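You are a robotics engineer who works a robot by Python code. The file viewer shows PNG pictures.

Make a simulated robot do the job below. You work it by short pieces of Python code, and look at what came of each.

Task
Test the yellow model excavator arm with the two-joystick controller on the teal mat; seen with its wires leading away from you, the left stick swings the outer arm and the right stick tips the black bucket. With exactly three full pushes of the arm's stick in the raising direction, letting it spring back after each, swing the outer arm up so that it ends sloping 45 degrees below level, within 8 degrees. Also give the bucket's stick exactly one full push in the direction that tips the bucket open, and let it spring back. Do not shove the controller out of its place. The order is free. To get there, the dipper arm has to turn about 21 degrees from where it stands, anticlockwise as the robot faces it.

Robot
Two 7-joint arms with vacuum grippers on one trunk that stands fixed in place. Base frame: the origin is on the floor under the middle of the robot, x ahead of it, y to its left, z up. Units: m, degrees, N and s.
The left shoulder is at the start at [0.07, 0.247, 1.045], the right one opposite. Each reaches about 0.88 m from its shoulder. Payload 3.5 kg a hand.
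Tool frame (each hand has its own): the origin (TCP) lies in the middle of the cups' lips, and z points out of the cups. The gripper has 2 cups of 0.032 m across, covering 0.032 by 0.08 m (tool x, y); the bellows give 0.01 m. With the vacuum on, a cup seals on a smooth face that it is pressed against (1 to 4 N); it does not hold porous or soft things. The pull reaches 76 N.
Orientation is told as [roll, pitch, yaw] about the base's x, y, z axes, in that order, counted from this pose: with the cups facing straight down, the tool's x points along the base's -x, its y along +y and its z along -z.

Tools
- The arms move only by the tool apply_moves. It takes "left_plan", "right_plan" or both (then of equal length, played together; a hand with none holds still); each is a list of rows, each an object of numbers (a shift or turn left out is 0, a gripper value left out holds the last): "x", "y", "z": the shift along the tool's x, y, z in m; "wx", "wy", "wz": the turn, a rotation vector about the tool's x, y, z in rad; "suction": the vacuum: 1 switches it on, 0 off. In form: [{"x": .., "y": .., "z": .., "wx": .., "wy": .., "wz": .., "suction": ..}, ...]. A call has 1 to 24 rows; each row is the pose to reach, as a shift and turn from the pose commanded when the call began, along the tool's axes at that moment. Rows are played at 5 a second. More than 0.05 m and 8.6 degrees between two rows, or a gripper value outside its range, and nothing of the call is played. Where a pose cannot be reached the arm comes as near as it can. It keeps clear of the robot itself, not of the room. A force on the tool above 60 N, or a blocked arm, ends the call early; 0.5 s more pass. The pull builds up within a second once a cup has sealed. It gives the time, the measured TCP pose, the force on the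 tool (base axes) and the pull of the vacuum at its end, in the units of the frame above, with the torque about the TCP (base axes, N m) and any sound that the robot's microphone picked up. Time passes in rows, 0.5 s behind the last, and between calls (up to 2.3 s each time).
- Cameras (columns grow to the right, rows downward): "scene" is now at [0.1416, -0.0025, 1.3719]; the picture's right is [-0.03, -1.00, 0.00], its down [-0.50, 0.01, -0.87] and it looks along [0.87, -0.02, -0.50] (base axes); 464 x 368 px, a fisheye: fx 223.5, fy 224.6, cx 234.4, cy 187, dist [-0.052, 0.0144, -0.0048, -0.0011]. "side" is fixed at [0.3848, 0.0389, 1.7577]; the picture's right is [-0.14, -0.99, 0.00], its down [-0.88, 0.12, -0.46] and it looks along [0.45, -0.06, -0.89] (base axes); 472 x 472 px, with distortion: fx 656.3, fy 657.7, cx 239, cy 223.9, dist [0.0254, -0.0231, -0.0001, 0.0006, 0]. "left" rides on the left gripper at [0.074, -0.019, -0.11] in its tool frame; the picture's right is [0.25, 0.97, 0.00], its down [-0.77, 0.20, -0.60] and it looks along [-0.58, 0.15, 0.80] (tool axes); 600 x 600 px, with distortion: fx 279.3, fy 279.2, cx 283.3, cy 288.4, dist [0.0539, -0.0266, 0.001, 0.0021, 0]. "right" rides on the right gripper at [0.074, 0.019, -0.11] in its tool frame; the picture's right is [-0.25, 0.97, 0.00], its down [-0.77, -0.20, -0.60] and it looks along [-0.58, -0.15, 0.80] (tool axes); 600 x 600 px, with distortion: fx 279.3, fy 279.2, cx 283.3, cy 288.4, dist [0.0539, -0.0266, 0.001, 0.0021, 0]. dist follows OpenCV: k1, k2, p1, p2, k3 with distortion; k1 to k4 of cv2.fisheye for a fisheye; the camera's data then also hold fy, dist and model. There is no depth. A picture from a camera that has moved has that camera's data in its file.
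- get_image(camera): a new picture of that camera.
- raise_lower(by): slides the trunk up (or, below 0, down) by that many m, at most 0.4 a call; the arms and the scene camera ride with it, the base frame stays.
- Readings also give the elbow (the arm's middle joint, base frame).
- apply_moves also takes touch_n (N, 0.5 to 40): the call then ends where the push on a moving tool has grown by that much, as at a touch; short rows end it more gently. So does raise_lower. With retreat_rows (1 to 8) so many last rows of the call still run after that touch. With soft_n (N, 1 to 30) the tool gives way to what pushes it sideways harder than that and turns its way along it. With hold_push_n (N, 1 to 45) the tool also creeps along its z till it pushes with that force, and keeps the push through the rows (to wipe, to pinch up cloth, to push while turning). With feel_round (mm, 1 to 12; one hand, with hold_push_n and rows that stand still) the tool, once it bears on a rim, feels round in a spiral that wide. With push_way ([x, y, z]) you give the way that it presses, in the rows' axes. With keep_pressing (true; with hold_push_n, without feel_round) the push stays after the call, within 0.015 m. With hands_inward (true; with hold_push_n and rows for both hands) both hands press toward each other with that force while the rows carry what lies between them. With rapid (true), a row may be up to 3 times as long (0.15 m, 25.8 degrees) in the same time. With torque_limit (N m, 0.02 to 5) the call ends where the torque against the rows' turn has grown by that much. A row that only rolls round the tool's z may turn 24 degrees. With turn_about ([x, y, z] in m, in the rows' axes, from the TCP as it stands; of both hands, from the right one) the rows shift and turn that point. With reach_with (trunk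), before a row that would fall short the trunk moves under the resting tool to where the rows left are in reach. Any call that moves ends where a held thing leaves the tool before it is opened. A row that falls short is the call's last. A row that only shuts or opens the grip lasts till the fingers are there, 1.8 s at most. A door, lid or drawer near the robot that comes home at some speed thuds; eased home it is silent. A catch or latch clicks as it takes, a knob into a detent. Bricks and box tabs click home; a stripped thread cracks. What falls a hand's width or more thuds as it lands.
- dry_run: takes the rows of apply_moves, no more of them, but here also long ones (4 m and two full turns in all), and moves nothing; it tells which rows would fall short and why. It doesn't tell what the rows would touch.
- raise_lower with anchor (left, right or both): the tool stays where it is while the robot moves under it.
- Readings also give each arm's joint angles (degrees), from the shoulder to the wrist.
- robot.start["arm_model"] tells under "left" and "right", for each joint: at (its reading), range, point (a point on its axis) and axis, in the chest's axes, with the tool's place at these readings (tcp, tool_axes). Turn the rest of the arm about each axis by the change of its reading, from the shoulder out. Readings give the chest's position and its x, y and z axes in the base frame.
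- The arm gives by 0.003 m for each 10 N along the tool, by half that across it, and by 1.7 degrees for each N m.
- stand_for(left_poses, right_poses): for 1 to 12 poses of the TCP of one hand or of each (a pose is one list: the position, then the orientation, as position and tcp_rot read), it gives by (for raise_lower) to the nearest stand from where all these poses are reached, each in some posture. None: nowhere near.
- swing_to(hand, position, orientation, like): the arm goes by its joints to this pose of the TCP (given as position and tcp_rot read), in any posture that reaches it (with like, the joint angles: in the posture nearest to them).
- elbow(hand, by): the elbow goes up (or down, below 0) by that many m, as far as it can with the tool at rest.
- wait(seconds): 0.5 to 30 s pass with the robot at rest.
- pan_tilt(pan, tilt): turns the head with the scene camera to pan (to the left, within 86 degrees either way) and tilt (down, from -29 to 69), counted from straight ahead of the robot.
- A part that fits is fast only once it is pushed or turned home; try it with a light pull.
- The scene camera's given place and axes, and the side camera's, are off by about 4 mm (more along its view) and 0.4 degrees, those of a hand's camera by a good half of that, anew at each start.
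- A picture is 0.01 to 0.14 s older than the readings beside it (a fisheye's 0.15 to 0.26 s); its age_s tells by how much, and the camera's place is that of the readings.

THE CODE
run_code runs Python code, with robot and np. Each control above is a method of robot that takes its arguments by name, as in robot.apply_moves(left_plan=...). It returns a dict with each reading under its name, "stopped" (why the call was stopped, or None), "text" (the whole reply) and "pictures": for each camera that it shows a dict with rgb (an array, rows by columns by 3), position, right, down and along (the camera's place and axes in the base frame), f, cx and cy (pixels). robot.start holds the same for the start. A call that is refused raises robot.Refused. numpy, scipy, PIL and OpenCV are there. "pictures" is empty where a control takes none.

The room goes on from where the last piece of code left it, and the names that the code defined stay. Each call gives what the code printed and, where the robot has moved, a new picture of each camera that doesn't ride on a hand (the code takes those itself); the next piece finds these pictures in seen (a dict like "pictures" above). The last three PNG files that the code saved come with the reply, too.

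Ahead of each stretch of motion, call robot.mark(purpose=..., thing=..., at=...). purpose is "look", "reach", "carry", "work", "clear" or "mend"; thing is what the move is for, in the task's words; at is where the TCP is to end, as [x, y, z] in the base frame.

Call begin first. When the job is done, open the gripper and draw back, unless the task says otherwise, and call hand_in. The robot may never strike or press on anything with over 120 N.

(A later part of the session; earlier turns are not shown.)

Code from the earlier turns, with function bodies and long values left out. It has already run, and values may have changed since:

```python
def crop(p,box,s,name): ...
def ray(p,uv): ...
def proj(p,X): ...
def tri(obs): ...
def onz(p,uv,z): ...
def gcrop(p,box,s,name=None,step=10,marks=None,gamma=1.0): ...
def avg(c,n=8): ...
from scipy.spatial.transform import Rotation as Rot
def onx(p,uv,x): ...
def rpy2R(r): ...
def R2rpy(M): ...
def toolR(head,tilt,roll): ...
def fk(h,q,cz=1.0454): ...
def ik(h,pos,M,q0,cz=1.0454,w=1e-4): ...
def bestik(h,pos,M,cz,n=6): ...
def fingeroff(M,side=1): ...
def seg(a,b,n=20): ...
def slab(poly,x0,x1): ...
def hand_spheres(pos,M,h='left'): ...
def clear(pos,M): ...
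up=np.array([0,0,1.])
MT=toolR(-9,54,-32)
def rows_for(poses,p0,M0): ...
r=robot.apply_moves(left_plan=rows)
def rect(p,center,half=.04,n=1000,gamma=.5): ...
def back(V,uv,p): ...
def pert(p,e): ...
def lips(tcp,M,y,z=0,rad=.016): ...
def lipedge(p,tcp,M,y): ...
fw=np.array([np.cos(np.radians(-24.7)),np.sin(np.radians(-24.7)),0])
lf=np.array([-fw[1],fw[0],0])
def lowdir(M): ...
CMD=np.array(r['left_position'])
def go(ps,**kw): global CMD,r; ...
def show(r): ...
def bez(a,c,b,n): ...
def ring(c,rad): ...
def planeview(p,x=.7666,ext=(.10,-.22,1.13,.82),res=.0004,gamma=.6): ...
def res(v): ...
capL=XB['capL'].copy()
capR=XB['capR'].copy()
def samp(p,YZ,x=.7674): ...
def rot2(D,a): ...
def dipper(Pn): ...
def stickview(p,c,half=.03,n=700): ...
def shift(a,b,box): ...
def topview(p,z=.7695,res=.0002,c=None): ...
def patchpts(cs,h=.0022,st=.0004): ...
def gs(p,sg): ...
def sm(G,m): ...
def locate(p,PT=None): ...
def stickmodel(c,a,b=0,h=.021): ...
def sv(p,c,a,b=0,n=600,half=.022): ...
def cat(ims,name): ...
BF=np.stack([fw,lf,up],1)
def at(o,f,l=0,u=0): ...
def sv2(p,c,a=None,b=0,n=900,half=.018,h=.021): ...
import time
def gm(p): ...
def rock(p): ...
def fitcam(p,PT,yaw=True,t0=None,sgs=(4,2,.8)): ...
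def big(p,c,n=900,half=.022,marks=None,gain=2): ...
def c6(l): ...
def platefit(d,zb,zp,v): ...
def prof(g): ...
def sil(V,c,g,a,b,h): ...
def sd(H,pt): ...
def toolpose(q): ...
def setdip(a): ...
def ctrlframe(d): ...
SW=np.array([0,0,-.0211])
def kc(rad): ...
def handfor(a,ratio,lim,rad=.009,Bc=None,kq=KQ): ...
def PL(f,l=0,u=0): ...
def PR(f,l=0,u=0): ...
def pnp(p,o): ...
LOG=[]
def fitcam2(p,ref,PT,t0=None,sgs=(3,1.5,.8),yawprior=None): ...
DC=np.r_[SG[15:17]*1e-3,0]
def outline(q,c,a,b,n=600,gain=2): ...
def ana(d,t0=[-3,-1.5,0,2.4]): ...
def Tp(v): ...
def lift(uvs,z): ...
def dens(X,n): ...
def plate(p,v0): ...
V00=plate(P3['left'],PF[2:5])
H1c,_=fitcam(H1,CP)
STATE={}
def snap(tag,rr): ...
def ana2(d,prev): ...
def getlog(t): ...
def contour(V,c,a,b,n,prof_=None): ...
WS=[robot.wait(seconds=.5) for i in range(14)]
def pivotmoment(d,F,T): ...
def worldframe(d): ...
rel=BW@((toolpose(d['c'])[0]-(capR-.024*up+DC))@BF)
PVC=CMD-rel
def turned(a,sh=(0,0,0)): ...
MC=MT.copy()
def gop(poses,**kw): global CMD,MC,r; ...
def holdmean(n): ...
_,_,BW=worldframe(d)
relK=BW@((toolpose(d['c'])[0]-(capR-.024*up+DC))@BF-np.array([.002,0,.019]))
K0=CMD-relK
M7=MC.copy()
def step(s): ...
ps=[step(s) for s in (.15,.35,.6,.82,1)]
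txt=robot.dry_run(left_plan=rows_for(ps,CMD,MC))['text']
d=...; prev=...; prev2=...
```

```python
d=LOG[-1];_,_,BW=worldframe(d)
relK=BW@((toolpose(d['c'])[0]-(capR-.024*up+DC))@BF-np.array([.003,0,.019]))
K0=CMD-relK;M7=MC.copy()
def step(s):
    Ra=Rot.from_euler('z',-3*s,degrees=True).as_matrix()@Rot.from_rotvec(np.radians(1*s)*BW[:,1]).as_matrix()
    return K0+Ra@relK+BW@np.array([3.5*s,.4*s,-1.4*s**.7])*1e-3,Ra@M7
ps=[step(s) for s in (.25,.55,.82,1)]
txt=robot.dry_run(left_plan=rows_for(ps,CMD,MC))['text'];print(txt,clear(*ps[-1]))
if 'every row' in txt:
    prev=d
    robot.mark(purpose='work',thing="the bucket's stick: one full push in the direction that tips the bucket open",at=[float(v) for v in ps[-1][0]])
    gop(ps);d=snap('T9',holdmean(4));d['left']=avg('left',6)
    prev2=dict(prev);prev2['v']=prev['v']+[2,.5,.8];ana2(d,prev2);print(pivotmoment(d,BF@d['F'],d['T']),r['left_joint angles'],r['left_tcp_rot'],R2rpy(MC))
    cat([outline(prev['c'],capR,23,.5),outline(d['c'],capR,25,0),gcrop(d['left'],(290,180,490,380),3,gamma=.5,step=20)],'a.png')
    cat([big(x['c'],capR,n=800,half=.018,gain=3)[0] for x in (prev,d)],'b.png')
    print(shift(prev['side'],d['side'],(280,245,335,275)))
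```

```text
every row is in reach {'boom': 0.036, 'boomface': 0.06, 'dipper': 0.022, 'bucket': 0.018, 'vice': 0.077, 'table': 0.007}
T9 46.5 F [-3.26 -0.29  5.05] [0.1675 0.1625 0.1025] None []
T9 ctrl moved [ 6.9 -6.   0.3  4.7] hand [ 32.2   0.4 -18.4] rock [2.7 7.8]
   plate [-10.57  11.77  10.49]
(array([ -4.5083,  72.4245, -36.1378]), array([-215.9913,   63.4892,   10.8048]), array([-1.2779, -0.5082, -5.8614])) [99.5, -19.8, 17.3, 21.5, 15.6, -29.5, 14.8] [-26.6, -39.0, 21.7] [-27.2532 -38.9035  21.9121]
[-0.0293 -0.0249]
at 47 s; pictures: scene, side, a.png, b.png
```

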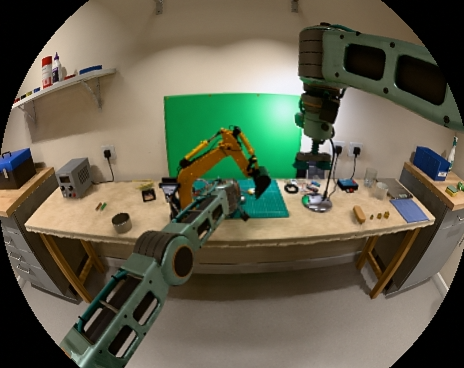

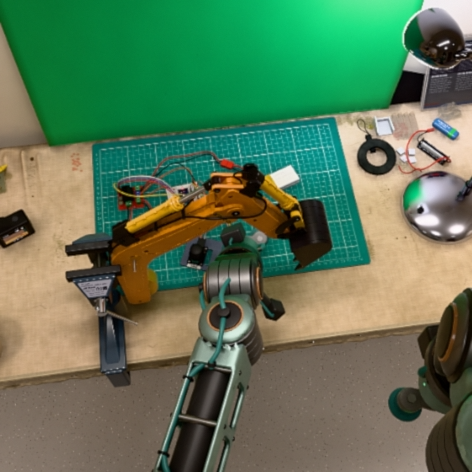

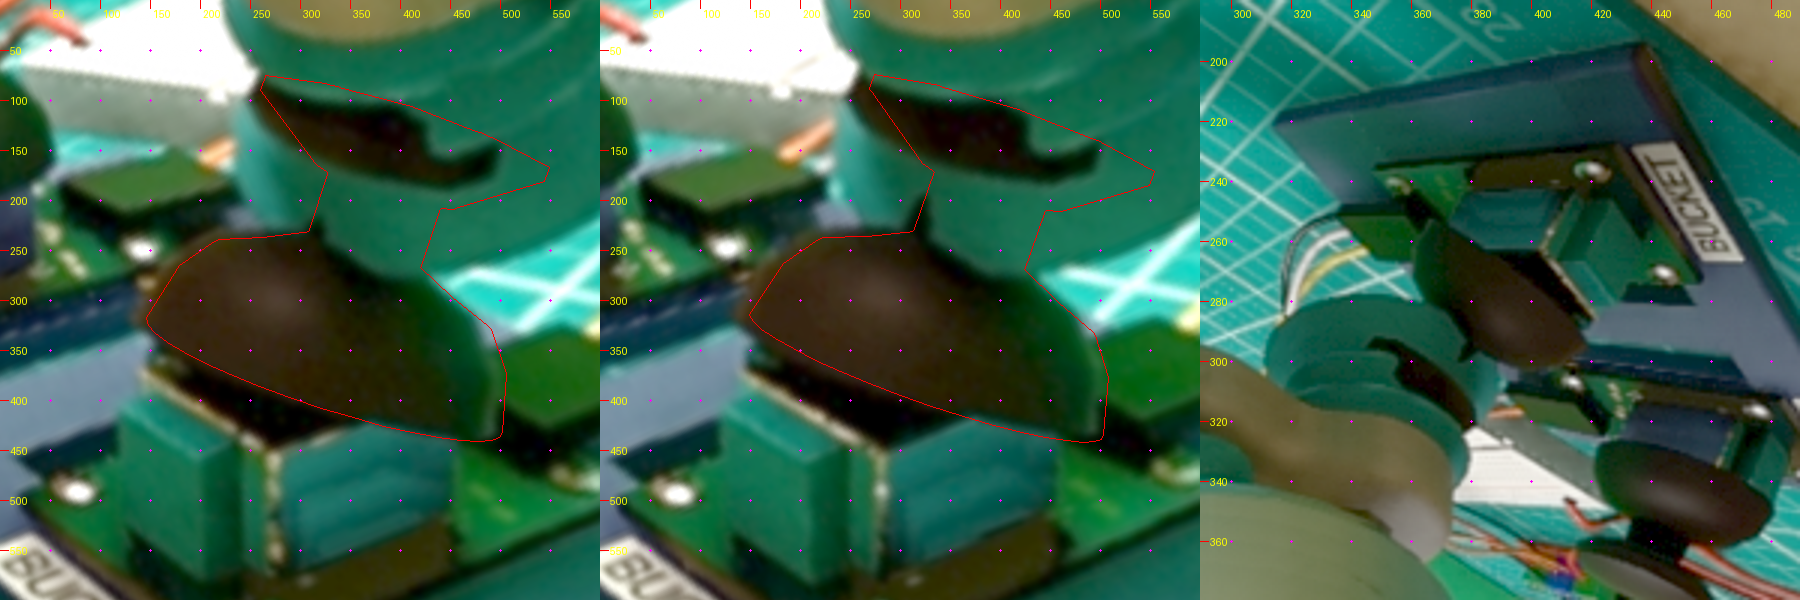

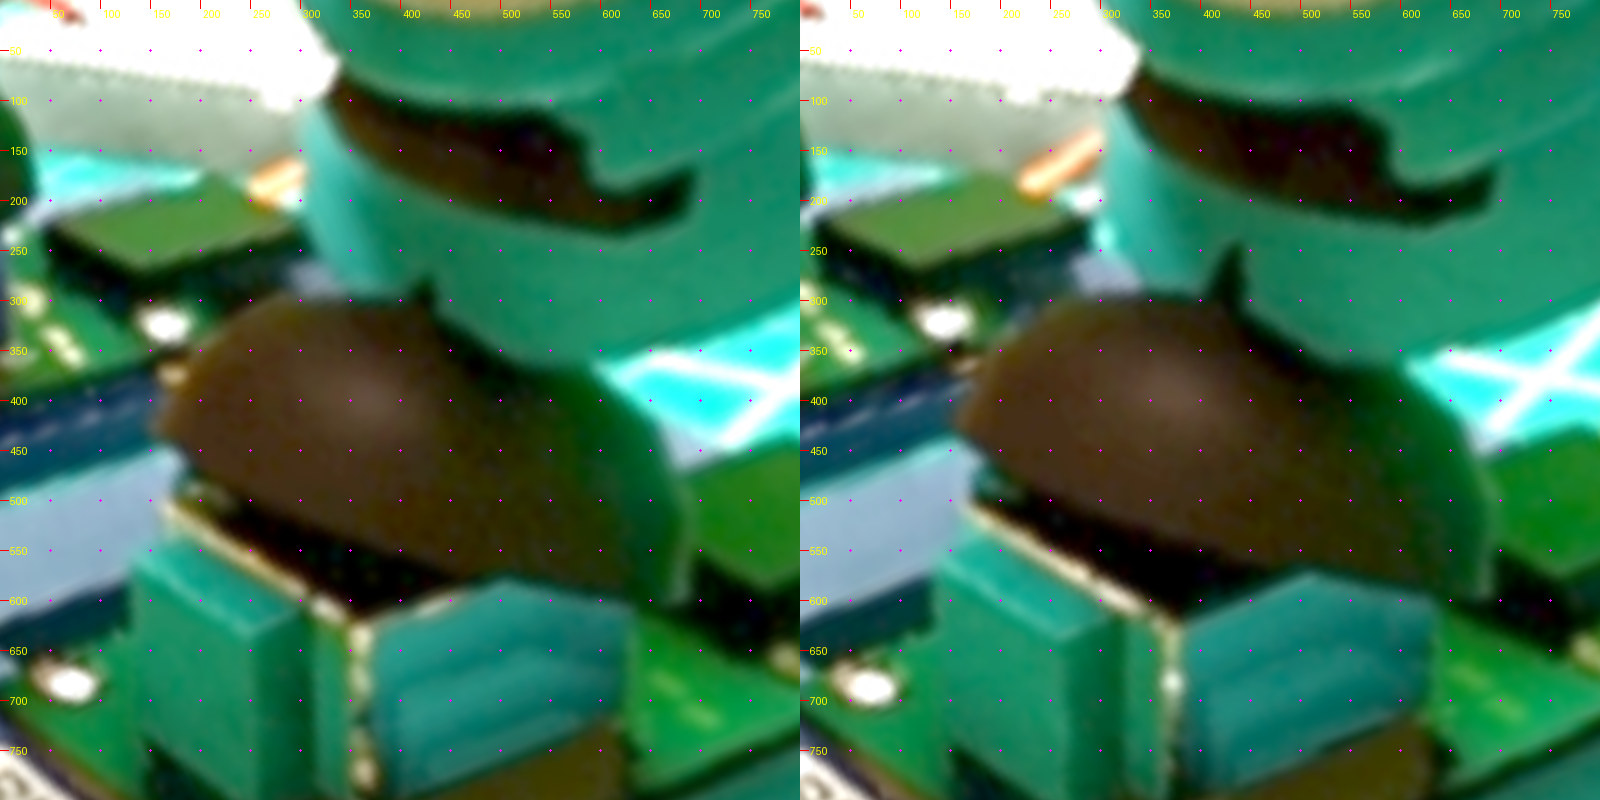

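```python
ALL=[]
for nm in ['H1','H2','H3']: ALL.append((nm,)+STATE[nm])
for t,a,b in [('B9',5,0),('B9w',5.2,.7),('B13',8.6,-.5),('B18',9.5,.5),('B18w',9.5,.5),('B22',8,-1.5),('B28',10.5,-.5),('B32',14.5,1),('B36',15.3,-1),('B40w',16.3,.3),('T7',21,.7),('T8',22.8,1.5),('T9',24,1.8)]:
    d=getlog(t);v=d['v'] if 'v' in d else STATE[t][0];tcp,M=toolpose(d['c'])
    ALL.append((t,v,tcp,M,capR-.024*up+DC,Rot.from_rotvec(np.radians(a)*lf-np.radians(b)*fw).as_matrix()))
def toS(st,X):
    _,v,tcp,M,Pv,Rs=st;Rm,tt=Tp(v);return ((((((np.array(X,float)+[0,24,0])*1e-3)@Rm.T+tt)@M.T+tcp-Pv)@Rs)@BF)*1e3
az=np.arange(-45,136,15)
print('az   ',' '.join('%11d'%a for a in az))
for st in ALL:
    Y=toS(st,np.c_[13*np.cos(np.radians(az)),13*np.sin(np.radians(az)),0*az-3])
    print('%-5s'%st[0],' '.join('%5.1f,%5.1f'%(np.hypot(y[0],y[1]),y[2]) for y in Y))
```

```text
az            -45         -30         -15           0          15          30          45          60          75          90         105         120         135
H1     14.0, 34.5  13.7, 32.0  13.0, 29.8  12.1, 28.0  11.2, 26.9  10.7, 26.5  10.7, 26.7  11.1, 27.6  11.8, 29.2  12.5, 31.3  12.8, 33.7  12.7, 36.4  12.1, 39.1
H2     16.2, 35.1  15.8, 32.6  15.0, 30.3  13.9, 28.5  12.6, 27.2  11.5, 26.7  10.7, 26.8  10.5, 27.7  10.6, 29.2  10.9, 31.2  11.1, 33.6  10.8, 36.3  10.2, 39.0
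H3     17.9, 35.2  17.4, 32.6  16.3, 30.3  14.9, 28.4  13.2, 27.2  11.6, 26.7  10.2, 26.9   9.5, 27.8   9.2, 29.3   9.2, 31.4   9.2, 33.9   8.9, 36.6   8.1, 39.4
B9     15.9, 30.4  15.7, 27.8  15.1, 25.5  14.1, 23.7  13.1, 22.5  12.3, 22.0  11.8, 22.2  11.8, 23.1  12.0, 24.7  12.3, 26.8  12.3, 29.3  11.9, 32.0  11.0, 34.7
B9w    16.2, 29.9  15.9, 27.3  15.2, 25.0  14.1, 23.3  13.0, 22.1  12.1, 21.7  11.6, 22.0  11.5, 22.9  11.7, 24.5  11.9, 26.7  11.9, 29.2  11.5, 31.9  10.6, 34.7
B13    14.1, 29.8  14.0, 27.2  13.4, 24.8  12.5, 23.0  11.7, 21.7  11.2, 21.1  11.2, 21.3  11.7, 22.2  12.4, 23.8  13.1, 25.9  13.4, 28.4  13.3, 31.1  12.6, 33.9
B18    13.5, 29.3  13.0, 26.6  12.0, 24.3  10.7, 22.4   9.5, 21.1   8.8, 20.6   8.8, 20.8   9.6, 21.7  10.7, 23.3  11.8, 25.4  12.5, 28.0  12.7, 30.8  12.3, 33.6
B18w   14.1, 29.5  13.6, 26.8  12.7, 24.4  11.4, 22.6  10.2, 21.3   9.4, 20.8   9.3, 21.0   9.9, 21.9  10.8, 23.5  11.7, 25.7  12.3, 28.3  12.4, 31.1  11.9, 34.0
B22    13.0, 27.2  12.0, 24.6  10.6, 22.3   8.9, 20.5   7.3, 19.4   6.4, 18.9   6.7, 19.2   8.0, 20.2   9.6, 21.8  11.1, 23.9  12.2, 26.5  12.7, 29.3  12.7, 32.1
B28    13.2, 26.3  12.0, 23.7  10.3, 21.5   8.4, 19.8   6.5, 18.8   5.4, 18.4   5.8, 18.7   7.3, 19.7   9.1, 21.4  10.7, 23.5  11.9, 26.1  12.6, 28.8  12.7, 31.5
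B32    13.0, 26.8  11.8, 24.2  10.1, 21.9   8.0, 20.1   6.0, 19.0   4.7, 18.5   5.2, 18.8   7.0, 19.8   9.0, 21.5  10.8, 23.6  12.2, 26.2  12.9, 29.0  13.0, 31.8
B36    12.5, 27.2  11.3, 24.5   9.5, 22.1   7.4, 20.2   5.3, 19.0   4.1, 18.4   5.0, 18.7   7.1, 19.6   9.3, 21.2  11.3, 23.4  12.7, 26.0  13.5, 28.8  13.7, 31.7
B40w   12.9, 27.2  11.7, 24.5  10.0, 22.2   7.9, 20.3   5.9, 19.1   4.5, 18.6   5.0, 18.8   6.9, 19.8   9.0, 21.4  10.8, 23.6  12.2, 26.2  13.0, 29.0  13.2, 31.9
T7     12.5, 26.8  11.1, 24.2   9.1, 22.0   6.8, 20.3   4.5, 19.1   3.3, 18.7   4.6, 19.0   7.0, 19.9   9.4, 21.5  11.5, 23.6  13.0, 26.1  14.0, 28.8  14.4, 31.6
T8     12.1, 26.0  10.6, 23.5   8.5, 21.3   6.0, 19.7   3.7, 18.7   3.1, 18.4   5.0, 18.8   7.6, 19.9  10.0, 21.7  12.0, 23.9  13.5, 26.5  14.4, 29.2  14.7, 31.9
T9     12.8, 25.8  11.4, 23.3   9.6, 21.2   7.5, 19.6   5.7, 18.7   4.8, 18.4   5.7, 18.9   7.5, 20.0   9.5, 21.7  11.2, 24.0  12.4, 26.5  13.1, 29.2  13.2, 31.9
at 47 s; pictures: none, as the robot has not moved
```

```python
def simulate(rows,Mt,par,T=None,dt=5e-4):
    # rows: (n+1,3) TCP relative to the stick's pivot, mm, controller axes; first is the start
    n=len(par['mu']);rows=np.array(rows,float)*1e-3;tt=np.arange(len(rows))*.2;T=T or tt[-1]+.6
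    azs=np.radians(par['az']);rs=par['rs'][:,None]
    SP=np.stack([(.016-rs)*np.cos(azs),.024+(.016-rs)*np.sin(azs),-rs+0*azs],-1)-SW
    q=np.zeros((n,3));dq=q.copy();s=np.zeros((n,2));ds=s.copy();u=np.zeros((n,3));du=u.copy();br=np.zeros(SP.shape)
    h1=np.tile(rows[0],(n,1));h2=h1.copy();out=[];ks=par['ks'][:,None];I=ks/6.8**2;Cd=2*.32*6.8*I;lim=np.radians(11.5)
    Xo=None
    for k in range(int(T/dt)):
        t=k*dt;tg=np.stack([np.interp(t-(.25-2*par['tau']),tt,rows[:,i]) for i in range(3)],1)
        h1+=(tg-h1)*(dt/par['tau'])[:,None];h2+=(h1-h2)*(dt/par['tau'])[:,None]
        Rp=Rot.from_rotvec(np.c_[q[:,:2],np.zeros(n)]).as_matrix();Rs=Rot.from_rotvec(np.c_[s,np.zeros(n)]).as_matrix()
        rr=SP@Rp.transpose(0,2,1);Xt=rr+SW;Xt[...,2]+=q[:,2:3]
        Xw=Xt@Mt.T+(h2+par['err']-u)[:,None];X=Xw@Rs
        dX=0*X if Xo is None else X-Xo;Xo=X
        R_=np.hypot(X[...,0],X[...,1])+1e-9;kap=par['kap'][:,None];zt=par['zt'][:,None]
        zz=X[...,2]+kap*np.minimum(R_,.01)**2-(zt-.0027);a=R_-.010;b=np.abs(zz)-.0027
        ap,bp=np.maximum(a,0),np.maximum(b,0);dist=np.hypot(ap,bp)+np.minimum(np.maximum(a,b),0)
        nr=np.where(dist>0,ap,a>b);nz=np.where(dist>0,bp,a<=b)*np.sign(zz);nr=nr+nz*2*kap*R_*(R_<.01)
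        Nn=np.stack([nr*X[...,0]/R_,nr*X[...,1]/R_,nz],-1);Nn/=np.linalg.norm(Nn,axis=-1,keepdims=True)+1e-12
        pen=rs-dist;vn=(dX*Nn).sum(-1)/dt;fn=np.maximum(4000*pen-6*vn,0)*(pen>0)
        br=br+dX;br-=Nn*(br*Nn).sum(-1,keepdims=True);m=np.linalg.norm(br,axis=-1)*4000+1e-12;br*=np.minimum(1,par['mu'][:,None]*fn/m)[...,None]
        Fs=Nn*fn[...,None]-4000*br;Fw=Fs@Rs.transpose(0,2,1);Ft=Fw@Mt;Nw=Nn@Rs.transpose(0,2,1)
        tq=np.cross(rr-(Nw@Mt)*rs[...,None],Ft).sum(1);ts=-np.cross(Xw-Nw*rs[...,None],Fw).sum(1);F=-Fw.sum(1)
        ov=q[:,:2]-np.clip(q[:,:2],-lim,lim)
        dq[:,:2]+=dt*(tq[:,:2]-ks*q[:,:2]-Cd*dq[:,:2]-40*ov-(ov!=0)*.7*dq[:,:2])/I
        dq[:,2]+=dt*(Ft[...,2].sum(1)-660*q[:,2]-15*dq[:,2]-3000*np.minimum(q[:,2]+.01,0))/.1
        ov=s-np.clip(s,-par['rng'][:,None],par['rng'][:,None]);ds+=dt*(ts[:,:2]-par['kq'][:,None]*s-.003*ds-3*ov)/3e-5
        du[:,:2]+=dt*F[:,:2]/.1;sp=np.linalg.norm(du,axis=1)+1e-12;du*=np.maximum(0,1-dt*np.maximum(.5-.56*F[:,2],0)/.1/sp)[:,None]
        q+=dq*dt;s+=ds*dt;u+=du*dt
        if k%20==0: out.append(np.c_[np.full(n,t),np.degrees(s[:,1]),-np.degrees(s[:,0]),np.degrees(q[:,:2]),-q[:,2]*1e3,u[:,:2]*1e3,F,(X[...,0]*fn).sum(1)/(fn.sum(1)+1e-9)*1e3])
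    return np.array(out)
def mkpar(n,e=.7,seed=0):
    g=np.random.default_rng(seed);ring_=g.random(n)<.4
    az=np.where(ring_[:,None],[[0,15,30,45,60]],[[-45,0,45,90,135]]).astype(float)
    kap=g.choice([0,10.],n)
    return dict(az=az,rs=g.uniform(.0015,.003,n),mu=g.uniform(.8,1.5,n),ks=g.uniform(.18,.32,n),kq=g.uniform(.09,.15,n),rng=np.radians(g.uniform(23,27,n)),kap=kap,zt=np.where(kap>0,.0255,g.uniform(.0245,.0255,n)),tau=g.uniform(.03,.08,n),err=g.normal(0,e*1e-3,(n,3)))
par=mkpar(200);Mt0=BF.T@MT
o0=np.array([30.7,-21.9,42.9]);o0=Rot.from_euler('z',-2.2,degrees=True).apply(o0)+[2.87,1.09,0]-[22,-3.5,-2]
t0=time.time()
S1=simulate(o0+np.array([[-3,-1.5,-1],[12,-2.7,-1.7]]+[[22,-3.5,-2]]*5+[[6,-2.2,-1.5],[-4,-1.5,-1.3]]),Mt0,par);print(time.time()-t0)
x=S1[80];sc=((x[:,1]-12.8)/1.2)**2+((x[:,6]-2.9)/1.2)**2+((x[:,5]-1.44)/.5)**2+((x[:,4]-3.3)/1.5)**2
print('all: at picture',np.percentile(x[:,1],[5,50,95]),'peak',np.percentile(S1[:,:,1].max(0),[5,50,95]),'slide',np.percentile(x[:,6],[5,50,95]))
for i in np.argsort(sc)[:10]: print(round(sc[i],1),x[i].round(1),'peak %.1f'%S1[:,i,1].max(),'late %.1f'%S1[135,i,1],'int %.1f'%(np.maximum(S1[:,i,1]-4.8,0).sum()*.01),{k:np.round(par[k][i],3).item() for k in('mu','ks','kq')})
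```

```text
2.3968000411987305
all: at picture [5.4291 7.482  9.8632] peak [ 7.7014 10.5699 14.5829] slide [ 9.5451 12.135  14.5282]
23.3 [  0.8   9.9  -1.9 -10.7   2.5   1.5   7.8  -0.7   0.8  -0.   -0.7 -11.1] peak 13.0 late 10.0 int 5.2 {'mu': 1.283, 'ks': 0.198, 'kq': 0.098}
23.3 [  0.8   9.8  -1.9 -10.4   2.3   1.7   7.8  -0.7   0.8  -0.   -0.9 -10.9] peak 14.1 late 9.9 int 5.4 {'mu': 1.43, 'ks': 0.216, 'kq': 0.095}
24.7 [  0.8   9.7  -1.7  -9.7   2.1   1.6   7.9  -0.7   0.8   0.   -0.8 -10.7] peak 14.2 late 9.9 int 5.4 {'mu': 1.237, 'ks': 0.232, 'kq': 0.094}
33.4 [  0.8   8.2  -1.5 -10.2   2.3   1.3   8.1  -0.7   0.8  -0.   -0.6 -11.1] peak 11.9 late 8.5 int 3.8 {'mu': 0.997, 'ks': 0.209, 'kq': 0.111}
34.0 [  0.8  10.6  -1.9  -9.5   2.1   1.8   9.4  -0.9   0.9  -0.   -0.9 -12.1] peak 12.6 late 9.9 int 5.4 {'mu': 1.104, 'ks': 0.204, 'kq': 0.096}
35.4 [  0.8   9.5  -1.8  -9.9   2.    1.8   9.1  -0.8   0.8   0.   -1.  -11.4] peak 15.4 late 9.6 int 5.4 {'mu': 0.989, 'ks': 0.226, 'kq': 0.093}
36.8 [  0.8  10.3  -1.9  -9.2   2.    1.8   9.6  -0.9   0.9  -0.   -0.8 -12.3] peak 12.0 late 9.1 int 4.8 {'mu': 0.928, 'ks': 0.197, 'kq': 0.092}
38.8 [  0.8   9.9  -1.7  -8.8   1.9   1.8   9.7  -0.9   0.8   0.   -0.9 -12.2] peak 13.0 late 9.9 int 5.1 {'mu': 1.095, 'ks': 0.205, 'kq': 0.094}
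40.3 [  0.8   9.9  -1.7  -8.3   2.1   1.9   9.8  -0.9   0.8   0.   -1.  -11.9] peak 13.7 late 9.8 int 5.1 {'mu': 1.479, 'ks': 0.209, 'kq': 0.091}
40.8 [ 0.8  5.7 -1.2 -8.   1.6  1.4  5.4 -0.3  0.5  0.1 -1.1 -5.1] peak 13.3 late 5.9 int 2.1 {'mu': 0.896, 'ks': 0.215, 'kq': 0.094}
at 47 s; pictures: none, as the robot has not moved
```

```python
def simulate(rows,Mt,par,T=None,dt=5e-4):
    n=len(par['mu']);rows=np.array(rows,float)*1e-3;tt=np.arange(len(rows))*.2;T=T or tt[-1]+.6
    azs=np.radians(par['az']);rs=par['rs'][:,None]
    SP=np.stack([(.016-rs)*np.cos(azs),.024+(.016-rs)*np.sin(azs),-rs+0*azs],-1)-SW
    q=np.zeros((n,3));dq=q.copy();s=np.zeros((n,2));ds=s.copy();u=np.zeros((n,3));du=u.copy();br=np.zeros(SP.shape)
    h1=np.tile(rows[0],(n,1));h2=h1.copy();out=[];ks=par['ks'][:,None];I=ks/par['om'][:,None]**2;Cd=2*.32*par['om'][:,None]*I;lim=np.radians(11.3)
    Xo=None;kap=par['kap'][:,None];zt=par['zt'][:,None];rc=par['rc'][:,None];q0=np.radians([V00[0],V00[1],0])
    for k in range(int(T/dt)):
        t=k*dt;tg=np.stack([np.interp(t-(.25-2*par['tau']),tt,rows[:,i]) for i in range(3)],1)
        h1+=(tg-h1)*(dt/par['tau'])[:,None];h2+=(h1-h2)*(dt/par['tau'])[:,None]
        Rp=Rot.from_rotvec(np.c_[q[:,:2],np.zeros(n)]+q0).as_matrix();Rs=Rot.from_rotvec(np.c_[s,np.zeros(n)]).as_matrix()
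        rr=SP@Rp.transpose(0,2,1);Xt=rr+SW;Xt[...,2]+=q[:,2:3]-V00[2]*1e-3
        Xw=Xt@Mt.T+(h2+par['err']-u)[:,None];X=Xw@Rs
        dX=0*X if Xo is None else X-Xo;Xo=X
        R_=np.hypot(X[...,0],X[...,1])+1e-9
        zz=X[...,2]+kap*np.minimum(R_,rc)**2-(zt-.0025);a=R_-rc;b=np.abs(zz)-.0025
        ap,bp=np.maximum(a,0),np.maximum(b,0);dist=np.hypot(ap,bp)+np.minimum(np.maximum(a,b),0)
        nr=np.where(dist>0,ap,a>b);nz=np.where(dist>0,bp,a<=b)*np.sign(zz);nr=nr+nz*2*kap*R_*(R_<rc)
        Nn=np.stack([nr*X[...,0]/R_,nr*X[...,1]/R_,nz],-1);Nn/=np.linalg.norm(Nn,axis=-1,keepdims=True)+1e-12
        pen=rs-dist;vn=(dX*Nn).sum(-1)/dt;fn=np.maximum(4000*pen-6*vn,0)*(pen>0)
        br=br+dX;br-=Nn*(br*Nn).sum(-1,keepdims=True);m=np.linalg.norm(br,axis=-1)*4000+1e-12;br*=np.minimum(1,par['mu'][:,None]*fn/m)[...,None]
        Fs=Nn*fn[...,None]-4000*br;Fw=Fs@Rs.transpose(0,2,1);Ft=Fw@Mt;Nw=Nn@Rs.transpose(0,2,1)
        tq=np.cross(rr-(Nw@Mt)*rs[...,None],Ft).sum(1);ts=-np.cross(Xw-Nw*rs[...,None],Fw).sum(1);F=-Fw.sum(1)
        ov=q[:,:2]-np.clip(q[:,:2],-lim,lim)
        dq[:,:2]+=dt*(tq[:,:2]-ks*q[:,:2]-Cd*dq[:,:2]-40*ov-(ov!=0)*.7*dq[:,:2])/I
        dq[:,2]+=dt*(Ft[...,2].sum(1)-660*q[:,2]-15*dq[:,2]-3000*np.minimum(q[:,2]+.01,0))/.1
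        ov=s-np.clip(s,-par['rng'][:,None],par['rng'][:,None]);ds+=dt*(ts[:,:2]-par['kq'][:,None]*s-.003*ds-3*ov)/3e-5
        du[:,:2]+=dt*F[:,:2]/.1;sp=np.linalg.norm(du,axis=1)+1e-12;du*=np.maximum(0,1-dt*np.maximum(par['W']-par['mg']*F[:,2],0)/.1/sp)[:,None]
        q+=dq*dt;s+=ds*dt;u+=du*dt
        if k%20==0: out.append(np.c_[np.full(n,t),np.degrees(s[:,1]),-np.degrees(s[:,0]),np.degrees(q[:,:2]),-q[:,2]*1e3,u[:,:2]*1e3,F,(X[...,0]*fn).sum(1)/(fn.sum(1)+1e-9)*1e3])
    return np.array(out)
RG=dict(rs=(.0015,.0045),mu=(.7,2),ks=(.15,.35),om=(5.5,9),kq=(.05,.16),rng=(.40,.48),kap=(0,15),zt=(.0235,.026),rc=(.0085,.0102),tau=(.03,.1),W=(.4,.9),mg=(.48,.7),e0=(-.002,.002),e1=(-.0015,.0015),e2=(-.001,.001),ring=(0,1))
def topar(U):
    p={k:RG[k][0]+U[:,i]*(RG[k][1]-RG[k][0]) for i,k in enumerate(RG)}
    p['err']=np.c_[p['e0'],p['e1'],p['e2']];p['az']=np.where(p['ring'][:,None]>.5,[[0,15,30,45,60]],[[-45,0,45,90,135]]).astype(float);return p
oH2=np.array([21.2,-21.7,44.5])-[9,-3.2,-.7];oH1=(toolpose(H1c)[0]-(capL-.024*up))@BF*1e3-[4,0,1]
print(o0,oH2,oH1)
oo=(o0+oH2+oH1)/3
def score(U):
    p=topar(U)
    A=simulate((oo+o0)/2+np.array([[-3,-1.5,-1],[12,-2.7,-1.7]]+[[22,-3.5,-2]]*5),Mt0,p,T=1.0,dt=1e-3)
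    B=simulate((oo+oH2)/2+np.array([[-3,0,0],[3,-2,-.7]]+[[9,-3.2,-.7]]*3),Mt0,p,T=.9,dt=1e-3)
    x,y=A[40],B[40]
    sc=(((x[:,1:8]-[12.8,-1,-11.3,3.3,1.44,2.9,1.1])/[1,1.5,.8,1.3,.3,.8,1.])**2).sum(1)+(((y[:,1:8]-[6.5,-2,-5.9,1.6,.7,0,0])/[1,1.5,1,1.3,.3,.4,.4])**2).sum(1)
    return np.nan_to_num(sc,nan=1e9),A,B
g=np.random.default_rng(1);U=g.random((1500,len(RG)));t0=time.time()
for it in range(5):
    sc,A,B=score(U);best=np.argsort(sc)[:150];print(it,sc[best[[0,50,149]]].round(1),round(time.time()-t0))
    if it<4: U=np.vstack([U[best],np.clip(U[g.choice(best,1350)]+g.normal(0,1,(1350,len(RG)))*U[best].std(0)*.5,0,1)])
UB=U[best];pb=topar(UB)
for k in RG: print(k,np.percentile(pb[k],[10,50,90]).round(4))
print('peak of first ARM push',np.percentile(A[:,best,1].max(0),[2,10,50,90,98]),A[40,best].mean(0),B[40,best].mean(0),np.percentile(B[:,best,1].max(0),[10,50,90]))
```

```text
[ 10.7067 -18.4724  44.9   ] [ 12.2 -18.5  45.2] [ 13.0491 -17.8731  44.1949]
0 [13.9 30.8 46.7] 5
1 [ 8.6 17.7 23.1] 10
2 [ 8.4 12.9 15.9] 15
3 [ 5.9 10.6 12.5] 21
4 [ 5.9  9.1 10.5] 26
rs [0.0015 0.0025 0.0045]
mu [0.7   0.782 1.28 ]
ks [0.15   0.1676 0.2034]
om [7.0735 8.0075 9.    ]
kq [0.0815 0.0944 0.1054]
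rng [0.4056 0.4502 0.4798]
kap [ 1.5638  6.724  11.3343]
zt [0.0247 0.0255 0.026 ]
rc [0.0085 0.0097 0.0102]
tau [0.0701 0.0941 0.1   ]
W [0.5808 0.8112 0.9   ]
mg [0.5085 0.602  0.6755]
e0 [-0.002  -0.0016  0.0001]
e1 [-0.0015 -0.0002  0.0009]
e2 [-0.001  -0.0004  0.0001]
ring [0.0524 0.762  1.    ]
peak of first ARM push [12.7925 13.3484 14.3149 15.1232 19.4419] [  0.8     13.8629  -2.0488 -11.1344   3.7674   1.3427   3.7366  -0.4225   0.9335  -0.0937  -0.3123 -11.2188] [  0.8      5.3671  -1.7322  -5.9356   1.232    0.4579   0.       0.       0.3813  -0.1054  -0.0914 -11.1923] [5.108  5.8399 6.5994]
at 47 s; pictures: none, as the robot has not moved
```

```python
d=LOG[-1];_,_,BW=worldframe(d);print(np.degrees(np.arctan2(BW[1,0],BW[0,0])))
MA=toolR(-12,54,-32);MtA=BW.T@MA
LOWA=BW.T@(MA[:,1]*.024+lowdir(MA)*.0135-MA[:,2]*.0025)*1e3-[0,0,2.5]
TOP=np.array([0,0,25.3])-LOWA;print('TCP with lip on cap centre',TOP)
g=np.random.default_rng(3);U2=g.random((160,len(RG)));U2[:80]=UB[:80];p2=topar(U2);p2['err']=g.normal(0,1,(160,3))*[.001,.001,.0007];p2['kq']=g.uniform(.085,.15,160);p2['W']=g.uniform(.45,.8,160)
def evalp(rows,pr=True):
    S_=simulate(TOP+np.array(rows,float),MtA,p2,dt=1e-3);pk=S_[:,:,1].max(0)/np.degrees(p2['rng']);sl=np.linalg.norm(S_[-1,:,6:8],axis=1)
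    it=np.maximum(S_[:,:,1]-4.8,0).sum(0)*.02;k=S_[:,:,1].argmax(0);x=S_[k,np.arange(160)]
    if pr: print(rows,'\n  peak',np.percentile(pk,[2,10,50]).round(2),'slide',np.percentile(sl,[50,90,98]).round(1),'int',np.percentile(it,[10,50,90]).round(1),'min a',np.percentile(S_[:,:,1].min(0),[2,10]).round(0),'|b|',np.percentile(np.abs(S_[:,:,2]).max(0),[50,90]).round(0),'b',np.median(x[:,2]).round(1),'Fz',np.percentile(S_[:,:,10].min(0),[50,5]).round(1),'d',np.percentile(x[:,11],[5,50,95]).round(1))
    return S_
for d0 in(-6,-3,0):
  for tr,dz in((17,-6),(20,-6),(20,-8),(23,-8)):
    evalp([[d0-4,0,2.5],[d0+tr*.25,0,dz*.5],[d0+tr*.7,0,dz*.8],[d0+tr,0,dz],[d0+tr,0,dz],[d0+tr*.3,0,dz*.2],[d0-4,0,2.5]])
```

```text
-22.652556204672308
TCP with lip on cap centre [ 20.895  -16.7798  47.5414]
[[-10, 0, 2.5], [-1.75, 0, -3.0], [5.899999999999999, 0, -4.800000000000001], [11, 0, -6], [11, 0, -6], [-0.9000000000000004, 0, -1.2000000000000002], [-10, 0, 2.5]] 
  peak [0.17 0.22 0.32] slide [0. 0. 0.] int [0.1 0.9 2. ] min a [-1. -0.] |b| [2. 3.] b 0.1 Fz [-3.1 -5.2] d [-8.2 -5.7 -1.8]
[[-10, 0, 2.5], [-1.0, 0, -3.0], [8.0, 0, -4.800000000000001], [14, 0, -6], [14, 0, -6], [0.0, 0, -1.2000000000000002], [-10, 0, 2.5]] 
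  peak [0.27 0.32 0.46] slide [0. 0. 0.] int [0.9 2.3 4.1] min a [-1. -0.] |b| [2. 3.] b -0.2 Fz [-3.  -5.5] d [-7.8 -5.2 -0.1]
[[-10, 0, 2.5], [-1.0, 0, -4.0], [8.0, 0, -6.4], [14, 0, -8], [14, 0, -8], [0.0, 0, -1.6], [-10, 0, 2.5]] 
  peak [0.21 0.24 0.39] slide [0. 0. 0.] int [0.2 1.5 3.2] min a [-1. -1.] |b| [2. 4.] b -1.6 Fz [-5.8 -8.1] d [-8.4 -6.  -2.9]
[[-10, 0, 2.5], [-0.25, 0, -4.0], [10.099999999999998, 0, -6.4], [17, 0, -8], [17, 0, -8], [0.8999999999999995, 0, -1.6], [-10, 0, 2.5]] 
  peak [0.38 0.42 0.58] slide [0. 0. 0.] int [2.  3.6 5.8] min a [-0. -0.] |b| [2. 4.] b -1.2 Fz [-5.9 -8.5] d [-7.9 -5.7 -1.6]
[[-7, 0, 2.5], [1.25, 0, -3.0], [8.899999999999999, 0, -4.800000000000001], [14, 0, -6], [14, 0, -6], [2.0999999999999996, 0, -1.2000000000000002], [-7, 0, 2.5]] 
  peak [0.22 0.28 0.39] slide [0. 0. 0.] int [0.4 1.5 3.1] min a [-1. -0.] |b| [2. 3.] b 0.4 Fz [-2.9 -5.6] d [-5.6 -3.   1.7]
[[-7, 0, 2.5], [2.0, 0, -3.0], [11.0, 0, -4.800000000000001], [17, 0, -6], [17, 0, -6], [3.0, 0, -1.2000000000000002], [-7, 0, 2.5]] 
  peak [0.21 0.32 0.52] slide [0.  0.  0.1] int [0.6 3.2 5.4] min a [-5. -2.] |b| [2. 3.] b 0.0 Fz [-2.4 -5.7] d [-5.4 -2.3  3.6]
[[-7, 0, 2.5], [2.0, 0, -4.0], [11.0, 0, -6.4], [17, 0, -8], [17, 0, -8], [3.0, 0, -1.6], [-7, 0, 2.5]] 
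  peak [0.25 0.34 0.51] slide [0. 0. 0.] int [1.  2.8 4.9] min a [-1. -0.] |b| [2. 4.] b -0.0 Fz [-5.7 -8.7] d [-5.7 -3.3  0.2]
[[-7, 0, 2.5], [2.75, 0, -4.0], [13.099999999999998, 0, -6.4], [20, 0, -8], [20, 0, -8], [3.8999999999999995, 0, -1.6], [-7, 0, 2.5]] 
  peak [0.38 0.47 0.71] slide [0. 0. 0.] int [2.7 5.2 7.8] min a [-2. -0.] |b| [2. 3.] b -0.1 Fz [-4.9 -8.9] d [-5.5 -3.   3.6]
[[-4, 0, 2.5], [4.25, 0, -3.0], [11.899999999999999, 0, -4.800000000000001], [17, 0, -6], [17, 0, -6], [5.1, 0, -1.2000000000000002], [-4, 0, 2.5]] 
  peak [0.2  0.28 0.44] slide [0. 0. 0.] int [0.5 2.3 4.4] min a [-1. -0.] |b| [2. 3.] b 0.5 Fz [-2.3 -5.7] d [-2.8  0.   5.9]
[[-4, 0, 2.5], [5.0, 0, -3.0], [14.0, 0, -4.800000000000001], [20, 0, -6], [20, 0, -6], [6.0, 0, -1.2000000000000002], [-4, 0, 2.5]] 
  peak [0.07 0.22 0.5 ] slide [0.  0.  0.5] int [0.1 3.  6.2] min a [-8. -4.] |b| [2. 3.] b 0.1 Fz [-1.9 -4.8] d [-2.8  2.1  9.1]
[[-4, 0, 2.5], [5.0, 0, -4.0], [14.0, 0, -6.4], [20, 0, -8], [20, 0, -8], [6.0, 0, -1.6], [-4, 0, 2.5]] 
  peak [0.32 0.44 0.65] slide [0. 0. 0.] int [2.2 4.6 7.1] min a [-0. -0.] |b| [2. 4.] b 0.8 Fz [-4.5 -8.7] d [-3.  -0.5  4.7]
[[-4, 0, 2.5], [5.75, 0, -4.0], [16.099999999999998, 0, -6.4], [23, 0, -8], [23, 0, -8], [6.8999999999999995, 0, -1.6], [-4, 0, 2.5]] 
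  peak [0.31 0.42 0.8 ] slide [0.  0.  0.6] int [1.3 6.4 9. ] min a [-8. -3.] |b| [2. 3.] b 0.3 Fz [-3.3 -7.5] d [-2.7  0.   7.5]
at 47 s; pictures: none, as the robot has not moved
```

```python
for d0 in(-7,-4):
  for tr,dz in((28,-8),(28,-10),(31,-10),(31,-12),(34,-12)):
    evalp([[d0-3,0,2.5],[d0+7,0,round(dz*.55,1)],[round(d0+tr*.7,1),0,round(dz*.8,1)],[d0+tr,0,dz],[d0+tr,0,dz],[d0+tr*.4,0,round(dz*.4,1)],[d0-3,0,2.5]])
```

```text
[[-10, 0, 2.5], [0, 0, -4.4], [12.6, 0, -6.4], [21, 0, -8], [21, 0, -8], [4.200000000000001, 0, -3.2], [-10, 0, 2.5]] 
  peak [0.38 0.6  0.85] slide [0.  0.  1.8] int [3.2 6.7 9.5] min a [-9. -5.] |b| [2. 4.] b -1.2 Fz [-5.3 -8.9] d [-8.  -5.7  3. ]
[[-10, 0, 2.5], [0, 0, -5.5], [12.6, 0, -8.0], [21, 0, -10], [21, 0, -10], [4.200000000000001, 0, -4.0], [-10, 0, 2.5]] 
  peak [0.54 0.58 0.78] slide [0. 0. 0.] int [3.6 5.7 8.7] min a [-1. -1.] |b| [3. 5.] b -3.1 Fz [ -8.7 -18.6] d [-8.2 -6.4 -3.3]
[[-10, 0, 2.5], [0, 0, -5.5], [14.7, 0, -8.0], [24, 0, -10], [24, 0, -10], [5.4, 0, -4.0], [-10, 0, 2.5]] 
  peak [0.69 0.81 1.01] slide [0.  0.  2.3] int [ 6.1  8.4 10.2] min a [-7. -1.] |b| [3. 5.] b -2.4 Fz [ -8.2 -19.2] d [-8.1 -6.2 -1.8]
[[-10, 0, 2.5], [0, 0, -6.6], [14.7, 0, -9.6], [24, 0, -12], [24, 0, -12], [5.4, 0, -4.8], [-10, 0, 2.5]] 
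  peak [0.67 0.71 0.95] slide [0.  0.  4.9] int [4.7 7.3 9.9] min a [-3. -2.] |b| [5. 6.] b -4.2 Fz [-15.3 -30.6] d [-8.5 -6.4 -3.8]
[[-10, 0, 2.5], [0, 0, -6.6], [16.8, 0, -9.6], [27, 0, -12], [27, 0, -12], [6.600000000000001, 0, -4.8], [-10, 0, 2.5]] 
  peak [0.92 0.98 1.04] slide [0.  0.8 4.5] int [ 7.7  9.6 11. ] min a [-6. -2.] |b| [5. 6.] b -4.0 Fz [-12.6 -29.4] d [-8.2 -6.  -2.8]
[[-7, 0, 2.5], [3, 0, -4.4], [15.6, 0, -6.4], [24, 0, -8], [24, 0, -8], [7.200000000000001, 0, -3.2], [-7, 0, 2.5]] 
  peak [0.34 0.45 0.91] slide [0.  2.2 3.7] int [1.4 7.3 9.8] min a [-12.  -9.] |b| [2. 3.] b 0.1 Fz [-3.7 -8.4] d [-5.5 -2.7  4. ]
[[-7, 0, 2.5], [3, 0, -5.5], [15.6, 0, -8.0], [24, 0, -10], [24, 0, -10], [7.200000000000001, 0, -4.0], [-7, 0, 2.5]] 
  peak [0.57 0.7  1.  ] slide [0.  0.  0.3] int [ 4.6  8.5 10.1] min a [-5. -1.] |b| [2. 5.] b -0.5 Fz [ -7.3 -17.7] d [-5.8 -3.6  3.3]
[[-7, 0, 2.5], [3, 0, -5.5], [17.7, 0, -8.0], [27, 0, -10], [27, 0, -10], [8.4, 0, -4.0], [-7, 0, 2.5]] 
  peak [0.44 0.69 1.02] slide [0.  2.8 4.2] int [ 2.8  9.3 10.5] min a [-10.  -9.] |b| [3. 5.] b -0.2 Fz [ -6.3 -14.2] d [-5.7 -3.   1.6]
[[-7, 0, 2.5], [3, 0, -6.6], [17.7, 0, -9.6], [27, 0, -12], [27, 0, -12], [8.4, 0, -4.8], [-7, 0, 2.5]] 
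  peak [0.75 0.86 1.03] slide [0.  0.  1.3] int [ 6.   9.5 10.8] min a [-6. -2.] |b| [4. 6.] b -1.5 Fz [-10.4 -30.1] d [-5.9 -3.5  0.2]
[[-7, 0, 2.5], [3, 0, -6.6], [19.8, 0, -9.6], [30, 0, -12], [30, 0, -12], [9.600000000000001, 0, -4.8], [-7, 0, 2.5]] 
  peak [0.76 0.98 1.04] slide [0.  3.8 6.3] int [ 4.1 10.2 11.3] min a [-10.  -8.] |b| [4. 6.] b -1.5 Fz [ -9. -25.] d [-5.6 -3.1  1.2]
at 47 s; pictures: none, as the robot has not moved
```

```python
def simulate2(rows,Mt,par,dt=1e-3,T=None):
    n=len(par['mu']);rows=np.array(rows,float)*1e-3;m_=rows.shape[1];T=T or (m_-1)*.2+.45;ix=np.arange(n)
    azs=np.radians(par['az']);rs=par['rs'][:,None]
    SP=np.stack([(.016-rs)*np.cos(azs),.024+(.016-rs)*np.sin(azs),-rs+0*azs],-1)-SW
    q=np.zeros((n,3));dq=q.copy();s=np.zeros((n,2));ds=s.copy();u=np.zeros((n,3));du=u.copy();br=np.zeros(SP.shape)
    h1=rows[:,0].copy();h2=h1.copy();out=[];ks=np.c_[par['ks'],par['ksy']];I=ks/par['om'][:,None]**2;Cd=2*.32*par['om'][:,None]*I;lim=np.radians(11.3)
    Xo=None;kap=par['kap'][:,None];zt=par['zt'][:,None];rc=par['rc'][:,None];q0=np.radians([V00[0],V00[1],0]);give=np.zeros((n,3))
    for k in range(int(T/dt)):
        t=k*dt;ph=np.clip((t-(.25-2*par['tau']))/.2,0,m_-1-1e-9);i0=ph.astype(int);fr=(ph-i0)[:,None];tg=rows[ix,i0]*(1-fr)+rows[ix,i0+1]*fr
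        h1+=(tg-h1)*(dt/par['tau'])[:,None];h2+=(h1-h2)*(dt/par['tau'])[:,None]
        Rp=Rot.from_rotvec(np.c_[q[:,:2],np.zeros(n)]+q0).as_matrix();Rs=Rot.from_rotvec(np.c_[s,np.zeros(n)]).as_matrix()
        rr=SP@Rp.transpose(0,2,1);Xt=rr+SW;Xt[...,2]+=q[:,2:3]-V00[2]*1e-3
        Xw=Xt@Mt.T+(h2+par['err']-u+give)[:,None];X=Xw@Rs
        dX=0*X if Xo is None else X-Xo;Xo=X
        R_=np.hypot(X[...,0],X[...,1])+1e-9
        zz=X[...,2]+kap*np.minimum(R_,rc)**2-(zt-.0025);a=R_-rc;b=np.abs(zz)-.0025
        ap,bp=np.maximum(a,0),np.maximum(b,0);dist=np.hypot(ap,bp)+np.minimum(np.maximum(a,b),0)
        nr=np.where(dist>0,ap,a>b);nz=np.where(dist>0,bp,a<=b)*np.sign(zz);nr=nr+nz*2*kap*R_*(R_<rc)
        Nn=np.stack([nr*X[...,0]/R_,nr*X[...,1]/R_,nz],-1);Nn/=np.linalg.norm(Nn,axis=-1,keepdims=True)+1e-12
        pen=rs-dist;vn=(dX*Nn).sum(-1)/dt;fn=np.maximum(6000*pen-6*vn,0)*(pen>0)
        br=br+dX;br-=Nn*(br*Nn).sum(-1,keepdims=True);m=np.linalg.norm(br,axis=-1)*6000+1e-12;br*=np.minimum(1,par['mu'][:,None]*fn/m)[...,None]
        Fs=Nn*fn[...,None]-6000*br;Fw=Fs@Rs.transpose(0,2,1);Ft=Fw@Mt;Nw=Nn@Rs.transpose(0,2,1)
        tq=np.cross(rr-(Nw@Mt)*rs[...,None],Ft).sum(1);ts=-np.cross(Xw-Nw*rs[...,None],Fw).sum(1);F=-Fw.sum(1)
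        give+=((Ft.sum(1)*[2e-4,2e-4,3.3e-4])@Mt.T-give)*dt/.04
        ov=q[:,:2]-np.clip(q[:,:2],-lim,lim)
        dq[:,:2]+=dt*(tq[:,:2]-ks*q[:,:2]-Cd*dq[:,:2]-40*ov-(ov!=0)*.7*dq[:,:2])/I
        dq[:,2]+=dt*(Ft[...,2].sum(1)-630*q[:,2]-15*dq[:,2]-3000*np.minimum(q[:,2]+.01,0))/.1
        ov=s-np.clip(s,-par['rng'][:,None],par['rng'][:,None]);ds+=dt*(ts[:,:2]-par['kq'][:,None]*s-.003*ds-3*ov)/3e-5
        du[:,:2]+=dt*F[:,:2]/.1;sp=np.linalg.norm(du,axis=1)+1e-12;du*=np.maximum(0,1-dt*np.maximum(par['W']-par['mg']*F[:,2],0)/.1/sp)[:,None]
        q+=dq*dt;s+=ds*dt;u+=du*dt
        if k%20==0: out.append(np.c_[np.full(n,t),np.degrees(s[:,1]),-np.degrees(s[:,0]),np.degrees(q[:,:2]),-q[:,2]*1e3,u[:,:2]*1e3,F,(X[...,0]*fn).sum(1)/(fn.sum(1)+1e-9)*1e3])
    return np.array(out)
def scen(n,seed,e=(.001,.001,.0007)):
    g=np.random.default_rng(seed);p=topar(g.random((n,len(RG))));p['err']=g.normal(0,1,(n,3))*e
    p['kq']=g.uniform(.085,.15,n);p['W']=g.uniform(.45,.8,n);p['ks']=g.uniform(.15,.28,n);p['ksy']=g.uniform(.17,.33,n);p['mu']=g.uniform(.75,1.5,n);p['rs']=g.uniform(.0015,.0035,n);p['zt']=g.uniform(.0245,.026,n);p['rc']=g.uniform(.0093,.0102,n)
    p['az']=np.where(p['ring'][:,None]>.5,[[8,28,48]],[[0,45,90]]).astype(float);return p
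def metrics(S_,p):
    return dict(pk=S_[:,:,1].max(0)/np.degrees(p['rng']),sl=np.linalg.norm(S_[:,:,6:8],axis=2).max(0),it=np.maximum(S_[:,:,1]-4.5,0).sum(0)*.02,mn=S_[:,:,1].min(0),F=-S_[:,:,10].min(0),b=np.abs(S_[:,:,2]).max(0))
def cem(mean,sd,build,iters,Mt,top,nc=36,ns=40,wi=.4):
    mean=np.array(mean,float);sd=np.array(sd,float);g=np.random.default_rng(5)
    for it in range(iters):
        X=mean+g.normal(0,1,(nc,len(mean)))*sd;X[0]=mean;p0=scen(ns,it);p={k:np.concatenate([v]*nc) for k,v in p0.items()}
        m=metrics(simulate2(np.repeat(np.array([top+build(x) for x in X]),ns,0),Mt,p),p)
        c=(60*np.maximum(.98-m['pk'],0)+m['sl']+.2*m['F']+wi*m['it']+.2*np.maximum(-m['mn']-3,0)).reshape(nc,ns).mean(1)
        e=np.argsort(c)[:8];mean=X[e].mean(0);sd=.55*sd+.45*X[e].std(0)
    return mean,sd
def report(rows,Mt,top,n=300,**k):
    p=scen(n,99,**k);S_=simulate2(np.repeat((top+np.array(rows,float))[None],n,0),Mt,p);m=metrics(S_,p)
    print(np.round(rows,1).tolist());print('  ',{k:np.percentile(v,[2,10,50,90,98]).round(2).tolist() for k,v in m.items()});return S_
def b1(x): return np.array([[x[0],x[1],2.5],x[2:5],x[5:8],x[8:11],x[11:14],[x[0],x[1],2.5]])
t0=time.time()
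mA,sA=cem([-10,0, 3,0,-5.5, 21,1,-9, 27,2,-10.5, 0,0,1],[2,2, 2.5,2,1.2, 2.5,2,1.2, 2,2,1, 3,1,2],b1,10,MtA,TOP)
_=report(b1(mA),MtA,TOP);print(sA.round(1),time.time()-t0)
```

```text
[[-7.5, 0.1, 2.5], [-1.1, 1.1, -6.4], [16.5, -2.0, -10.8], [30.6, 1.9, -10.2], [3.2, -0.0, 5.3], [-7.5, 0.1, 2.5]]
   {'pk': [0.89, 0.99, 1.02, 1.04, 1.05], 'sl': [0.0, 0.0, 0.0, 0.0, 0.22], 'it': [2.64, 3.19, 4.07, 4.86, 5.27], 'mn': [-4.38, -3.28, -1.37, -0.18, -0.02], 'F': [4.21, 5.29, 7.04, 8.29, 9.92], 'b': [1.39, 1.81, 2.88, 4.4, 5.65]}
[0.8 0.8 0.6 1.  0.5 0.8 0.8 0.3 0.5 0.8 0.3 1.  0.7 0.7] 32.630616188049316
at 47 s; pictures: none, as the robot has not moved
```

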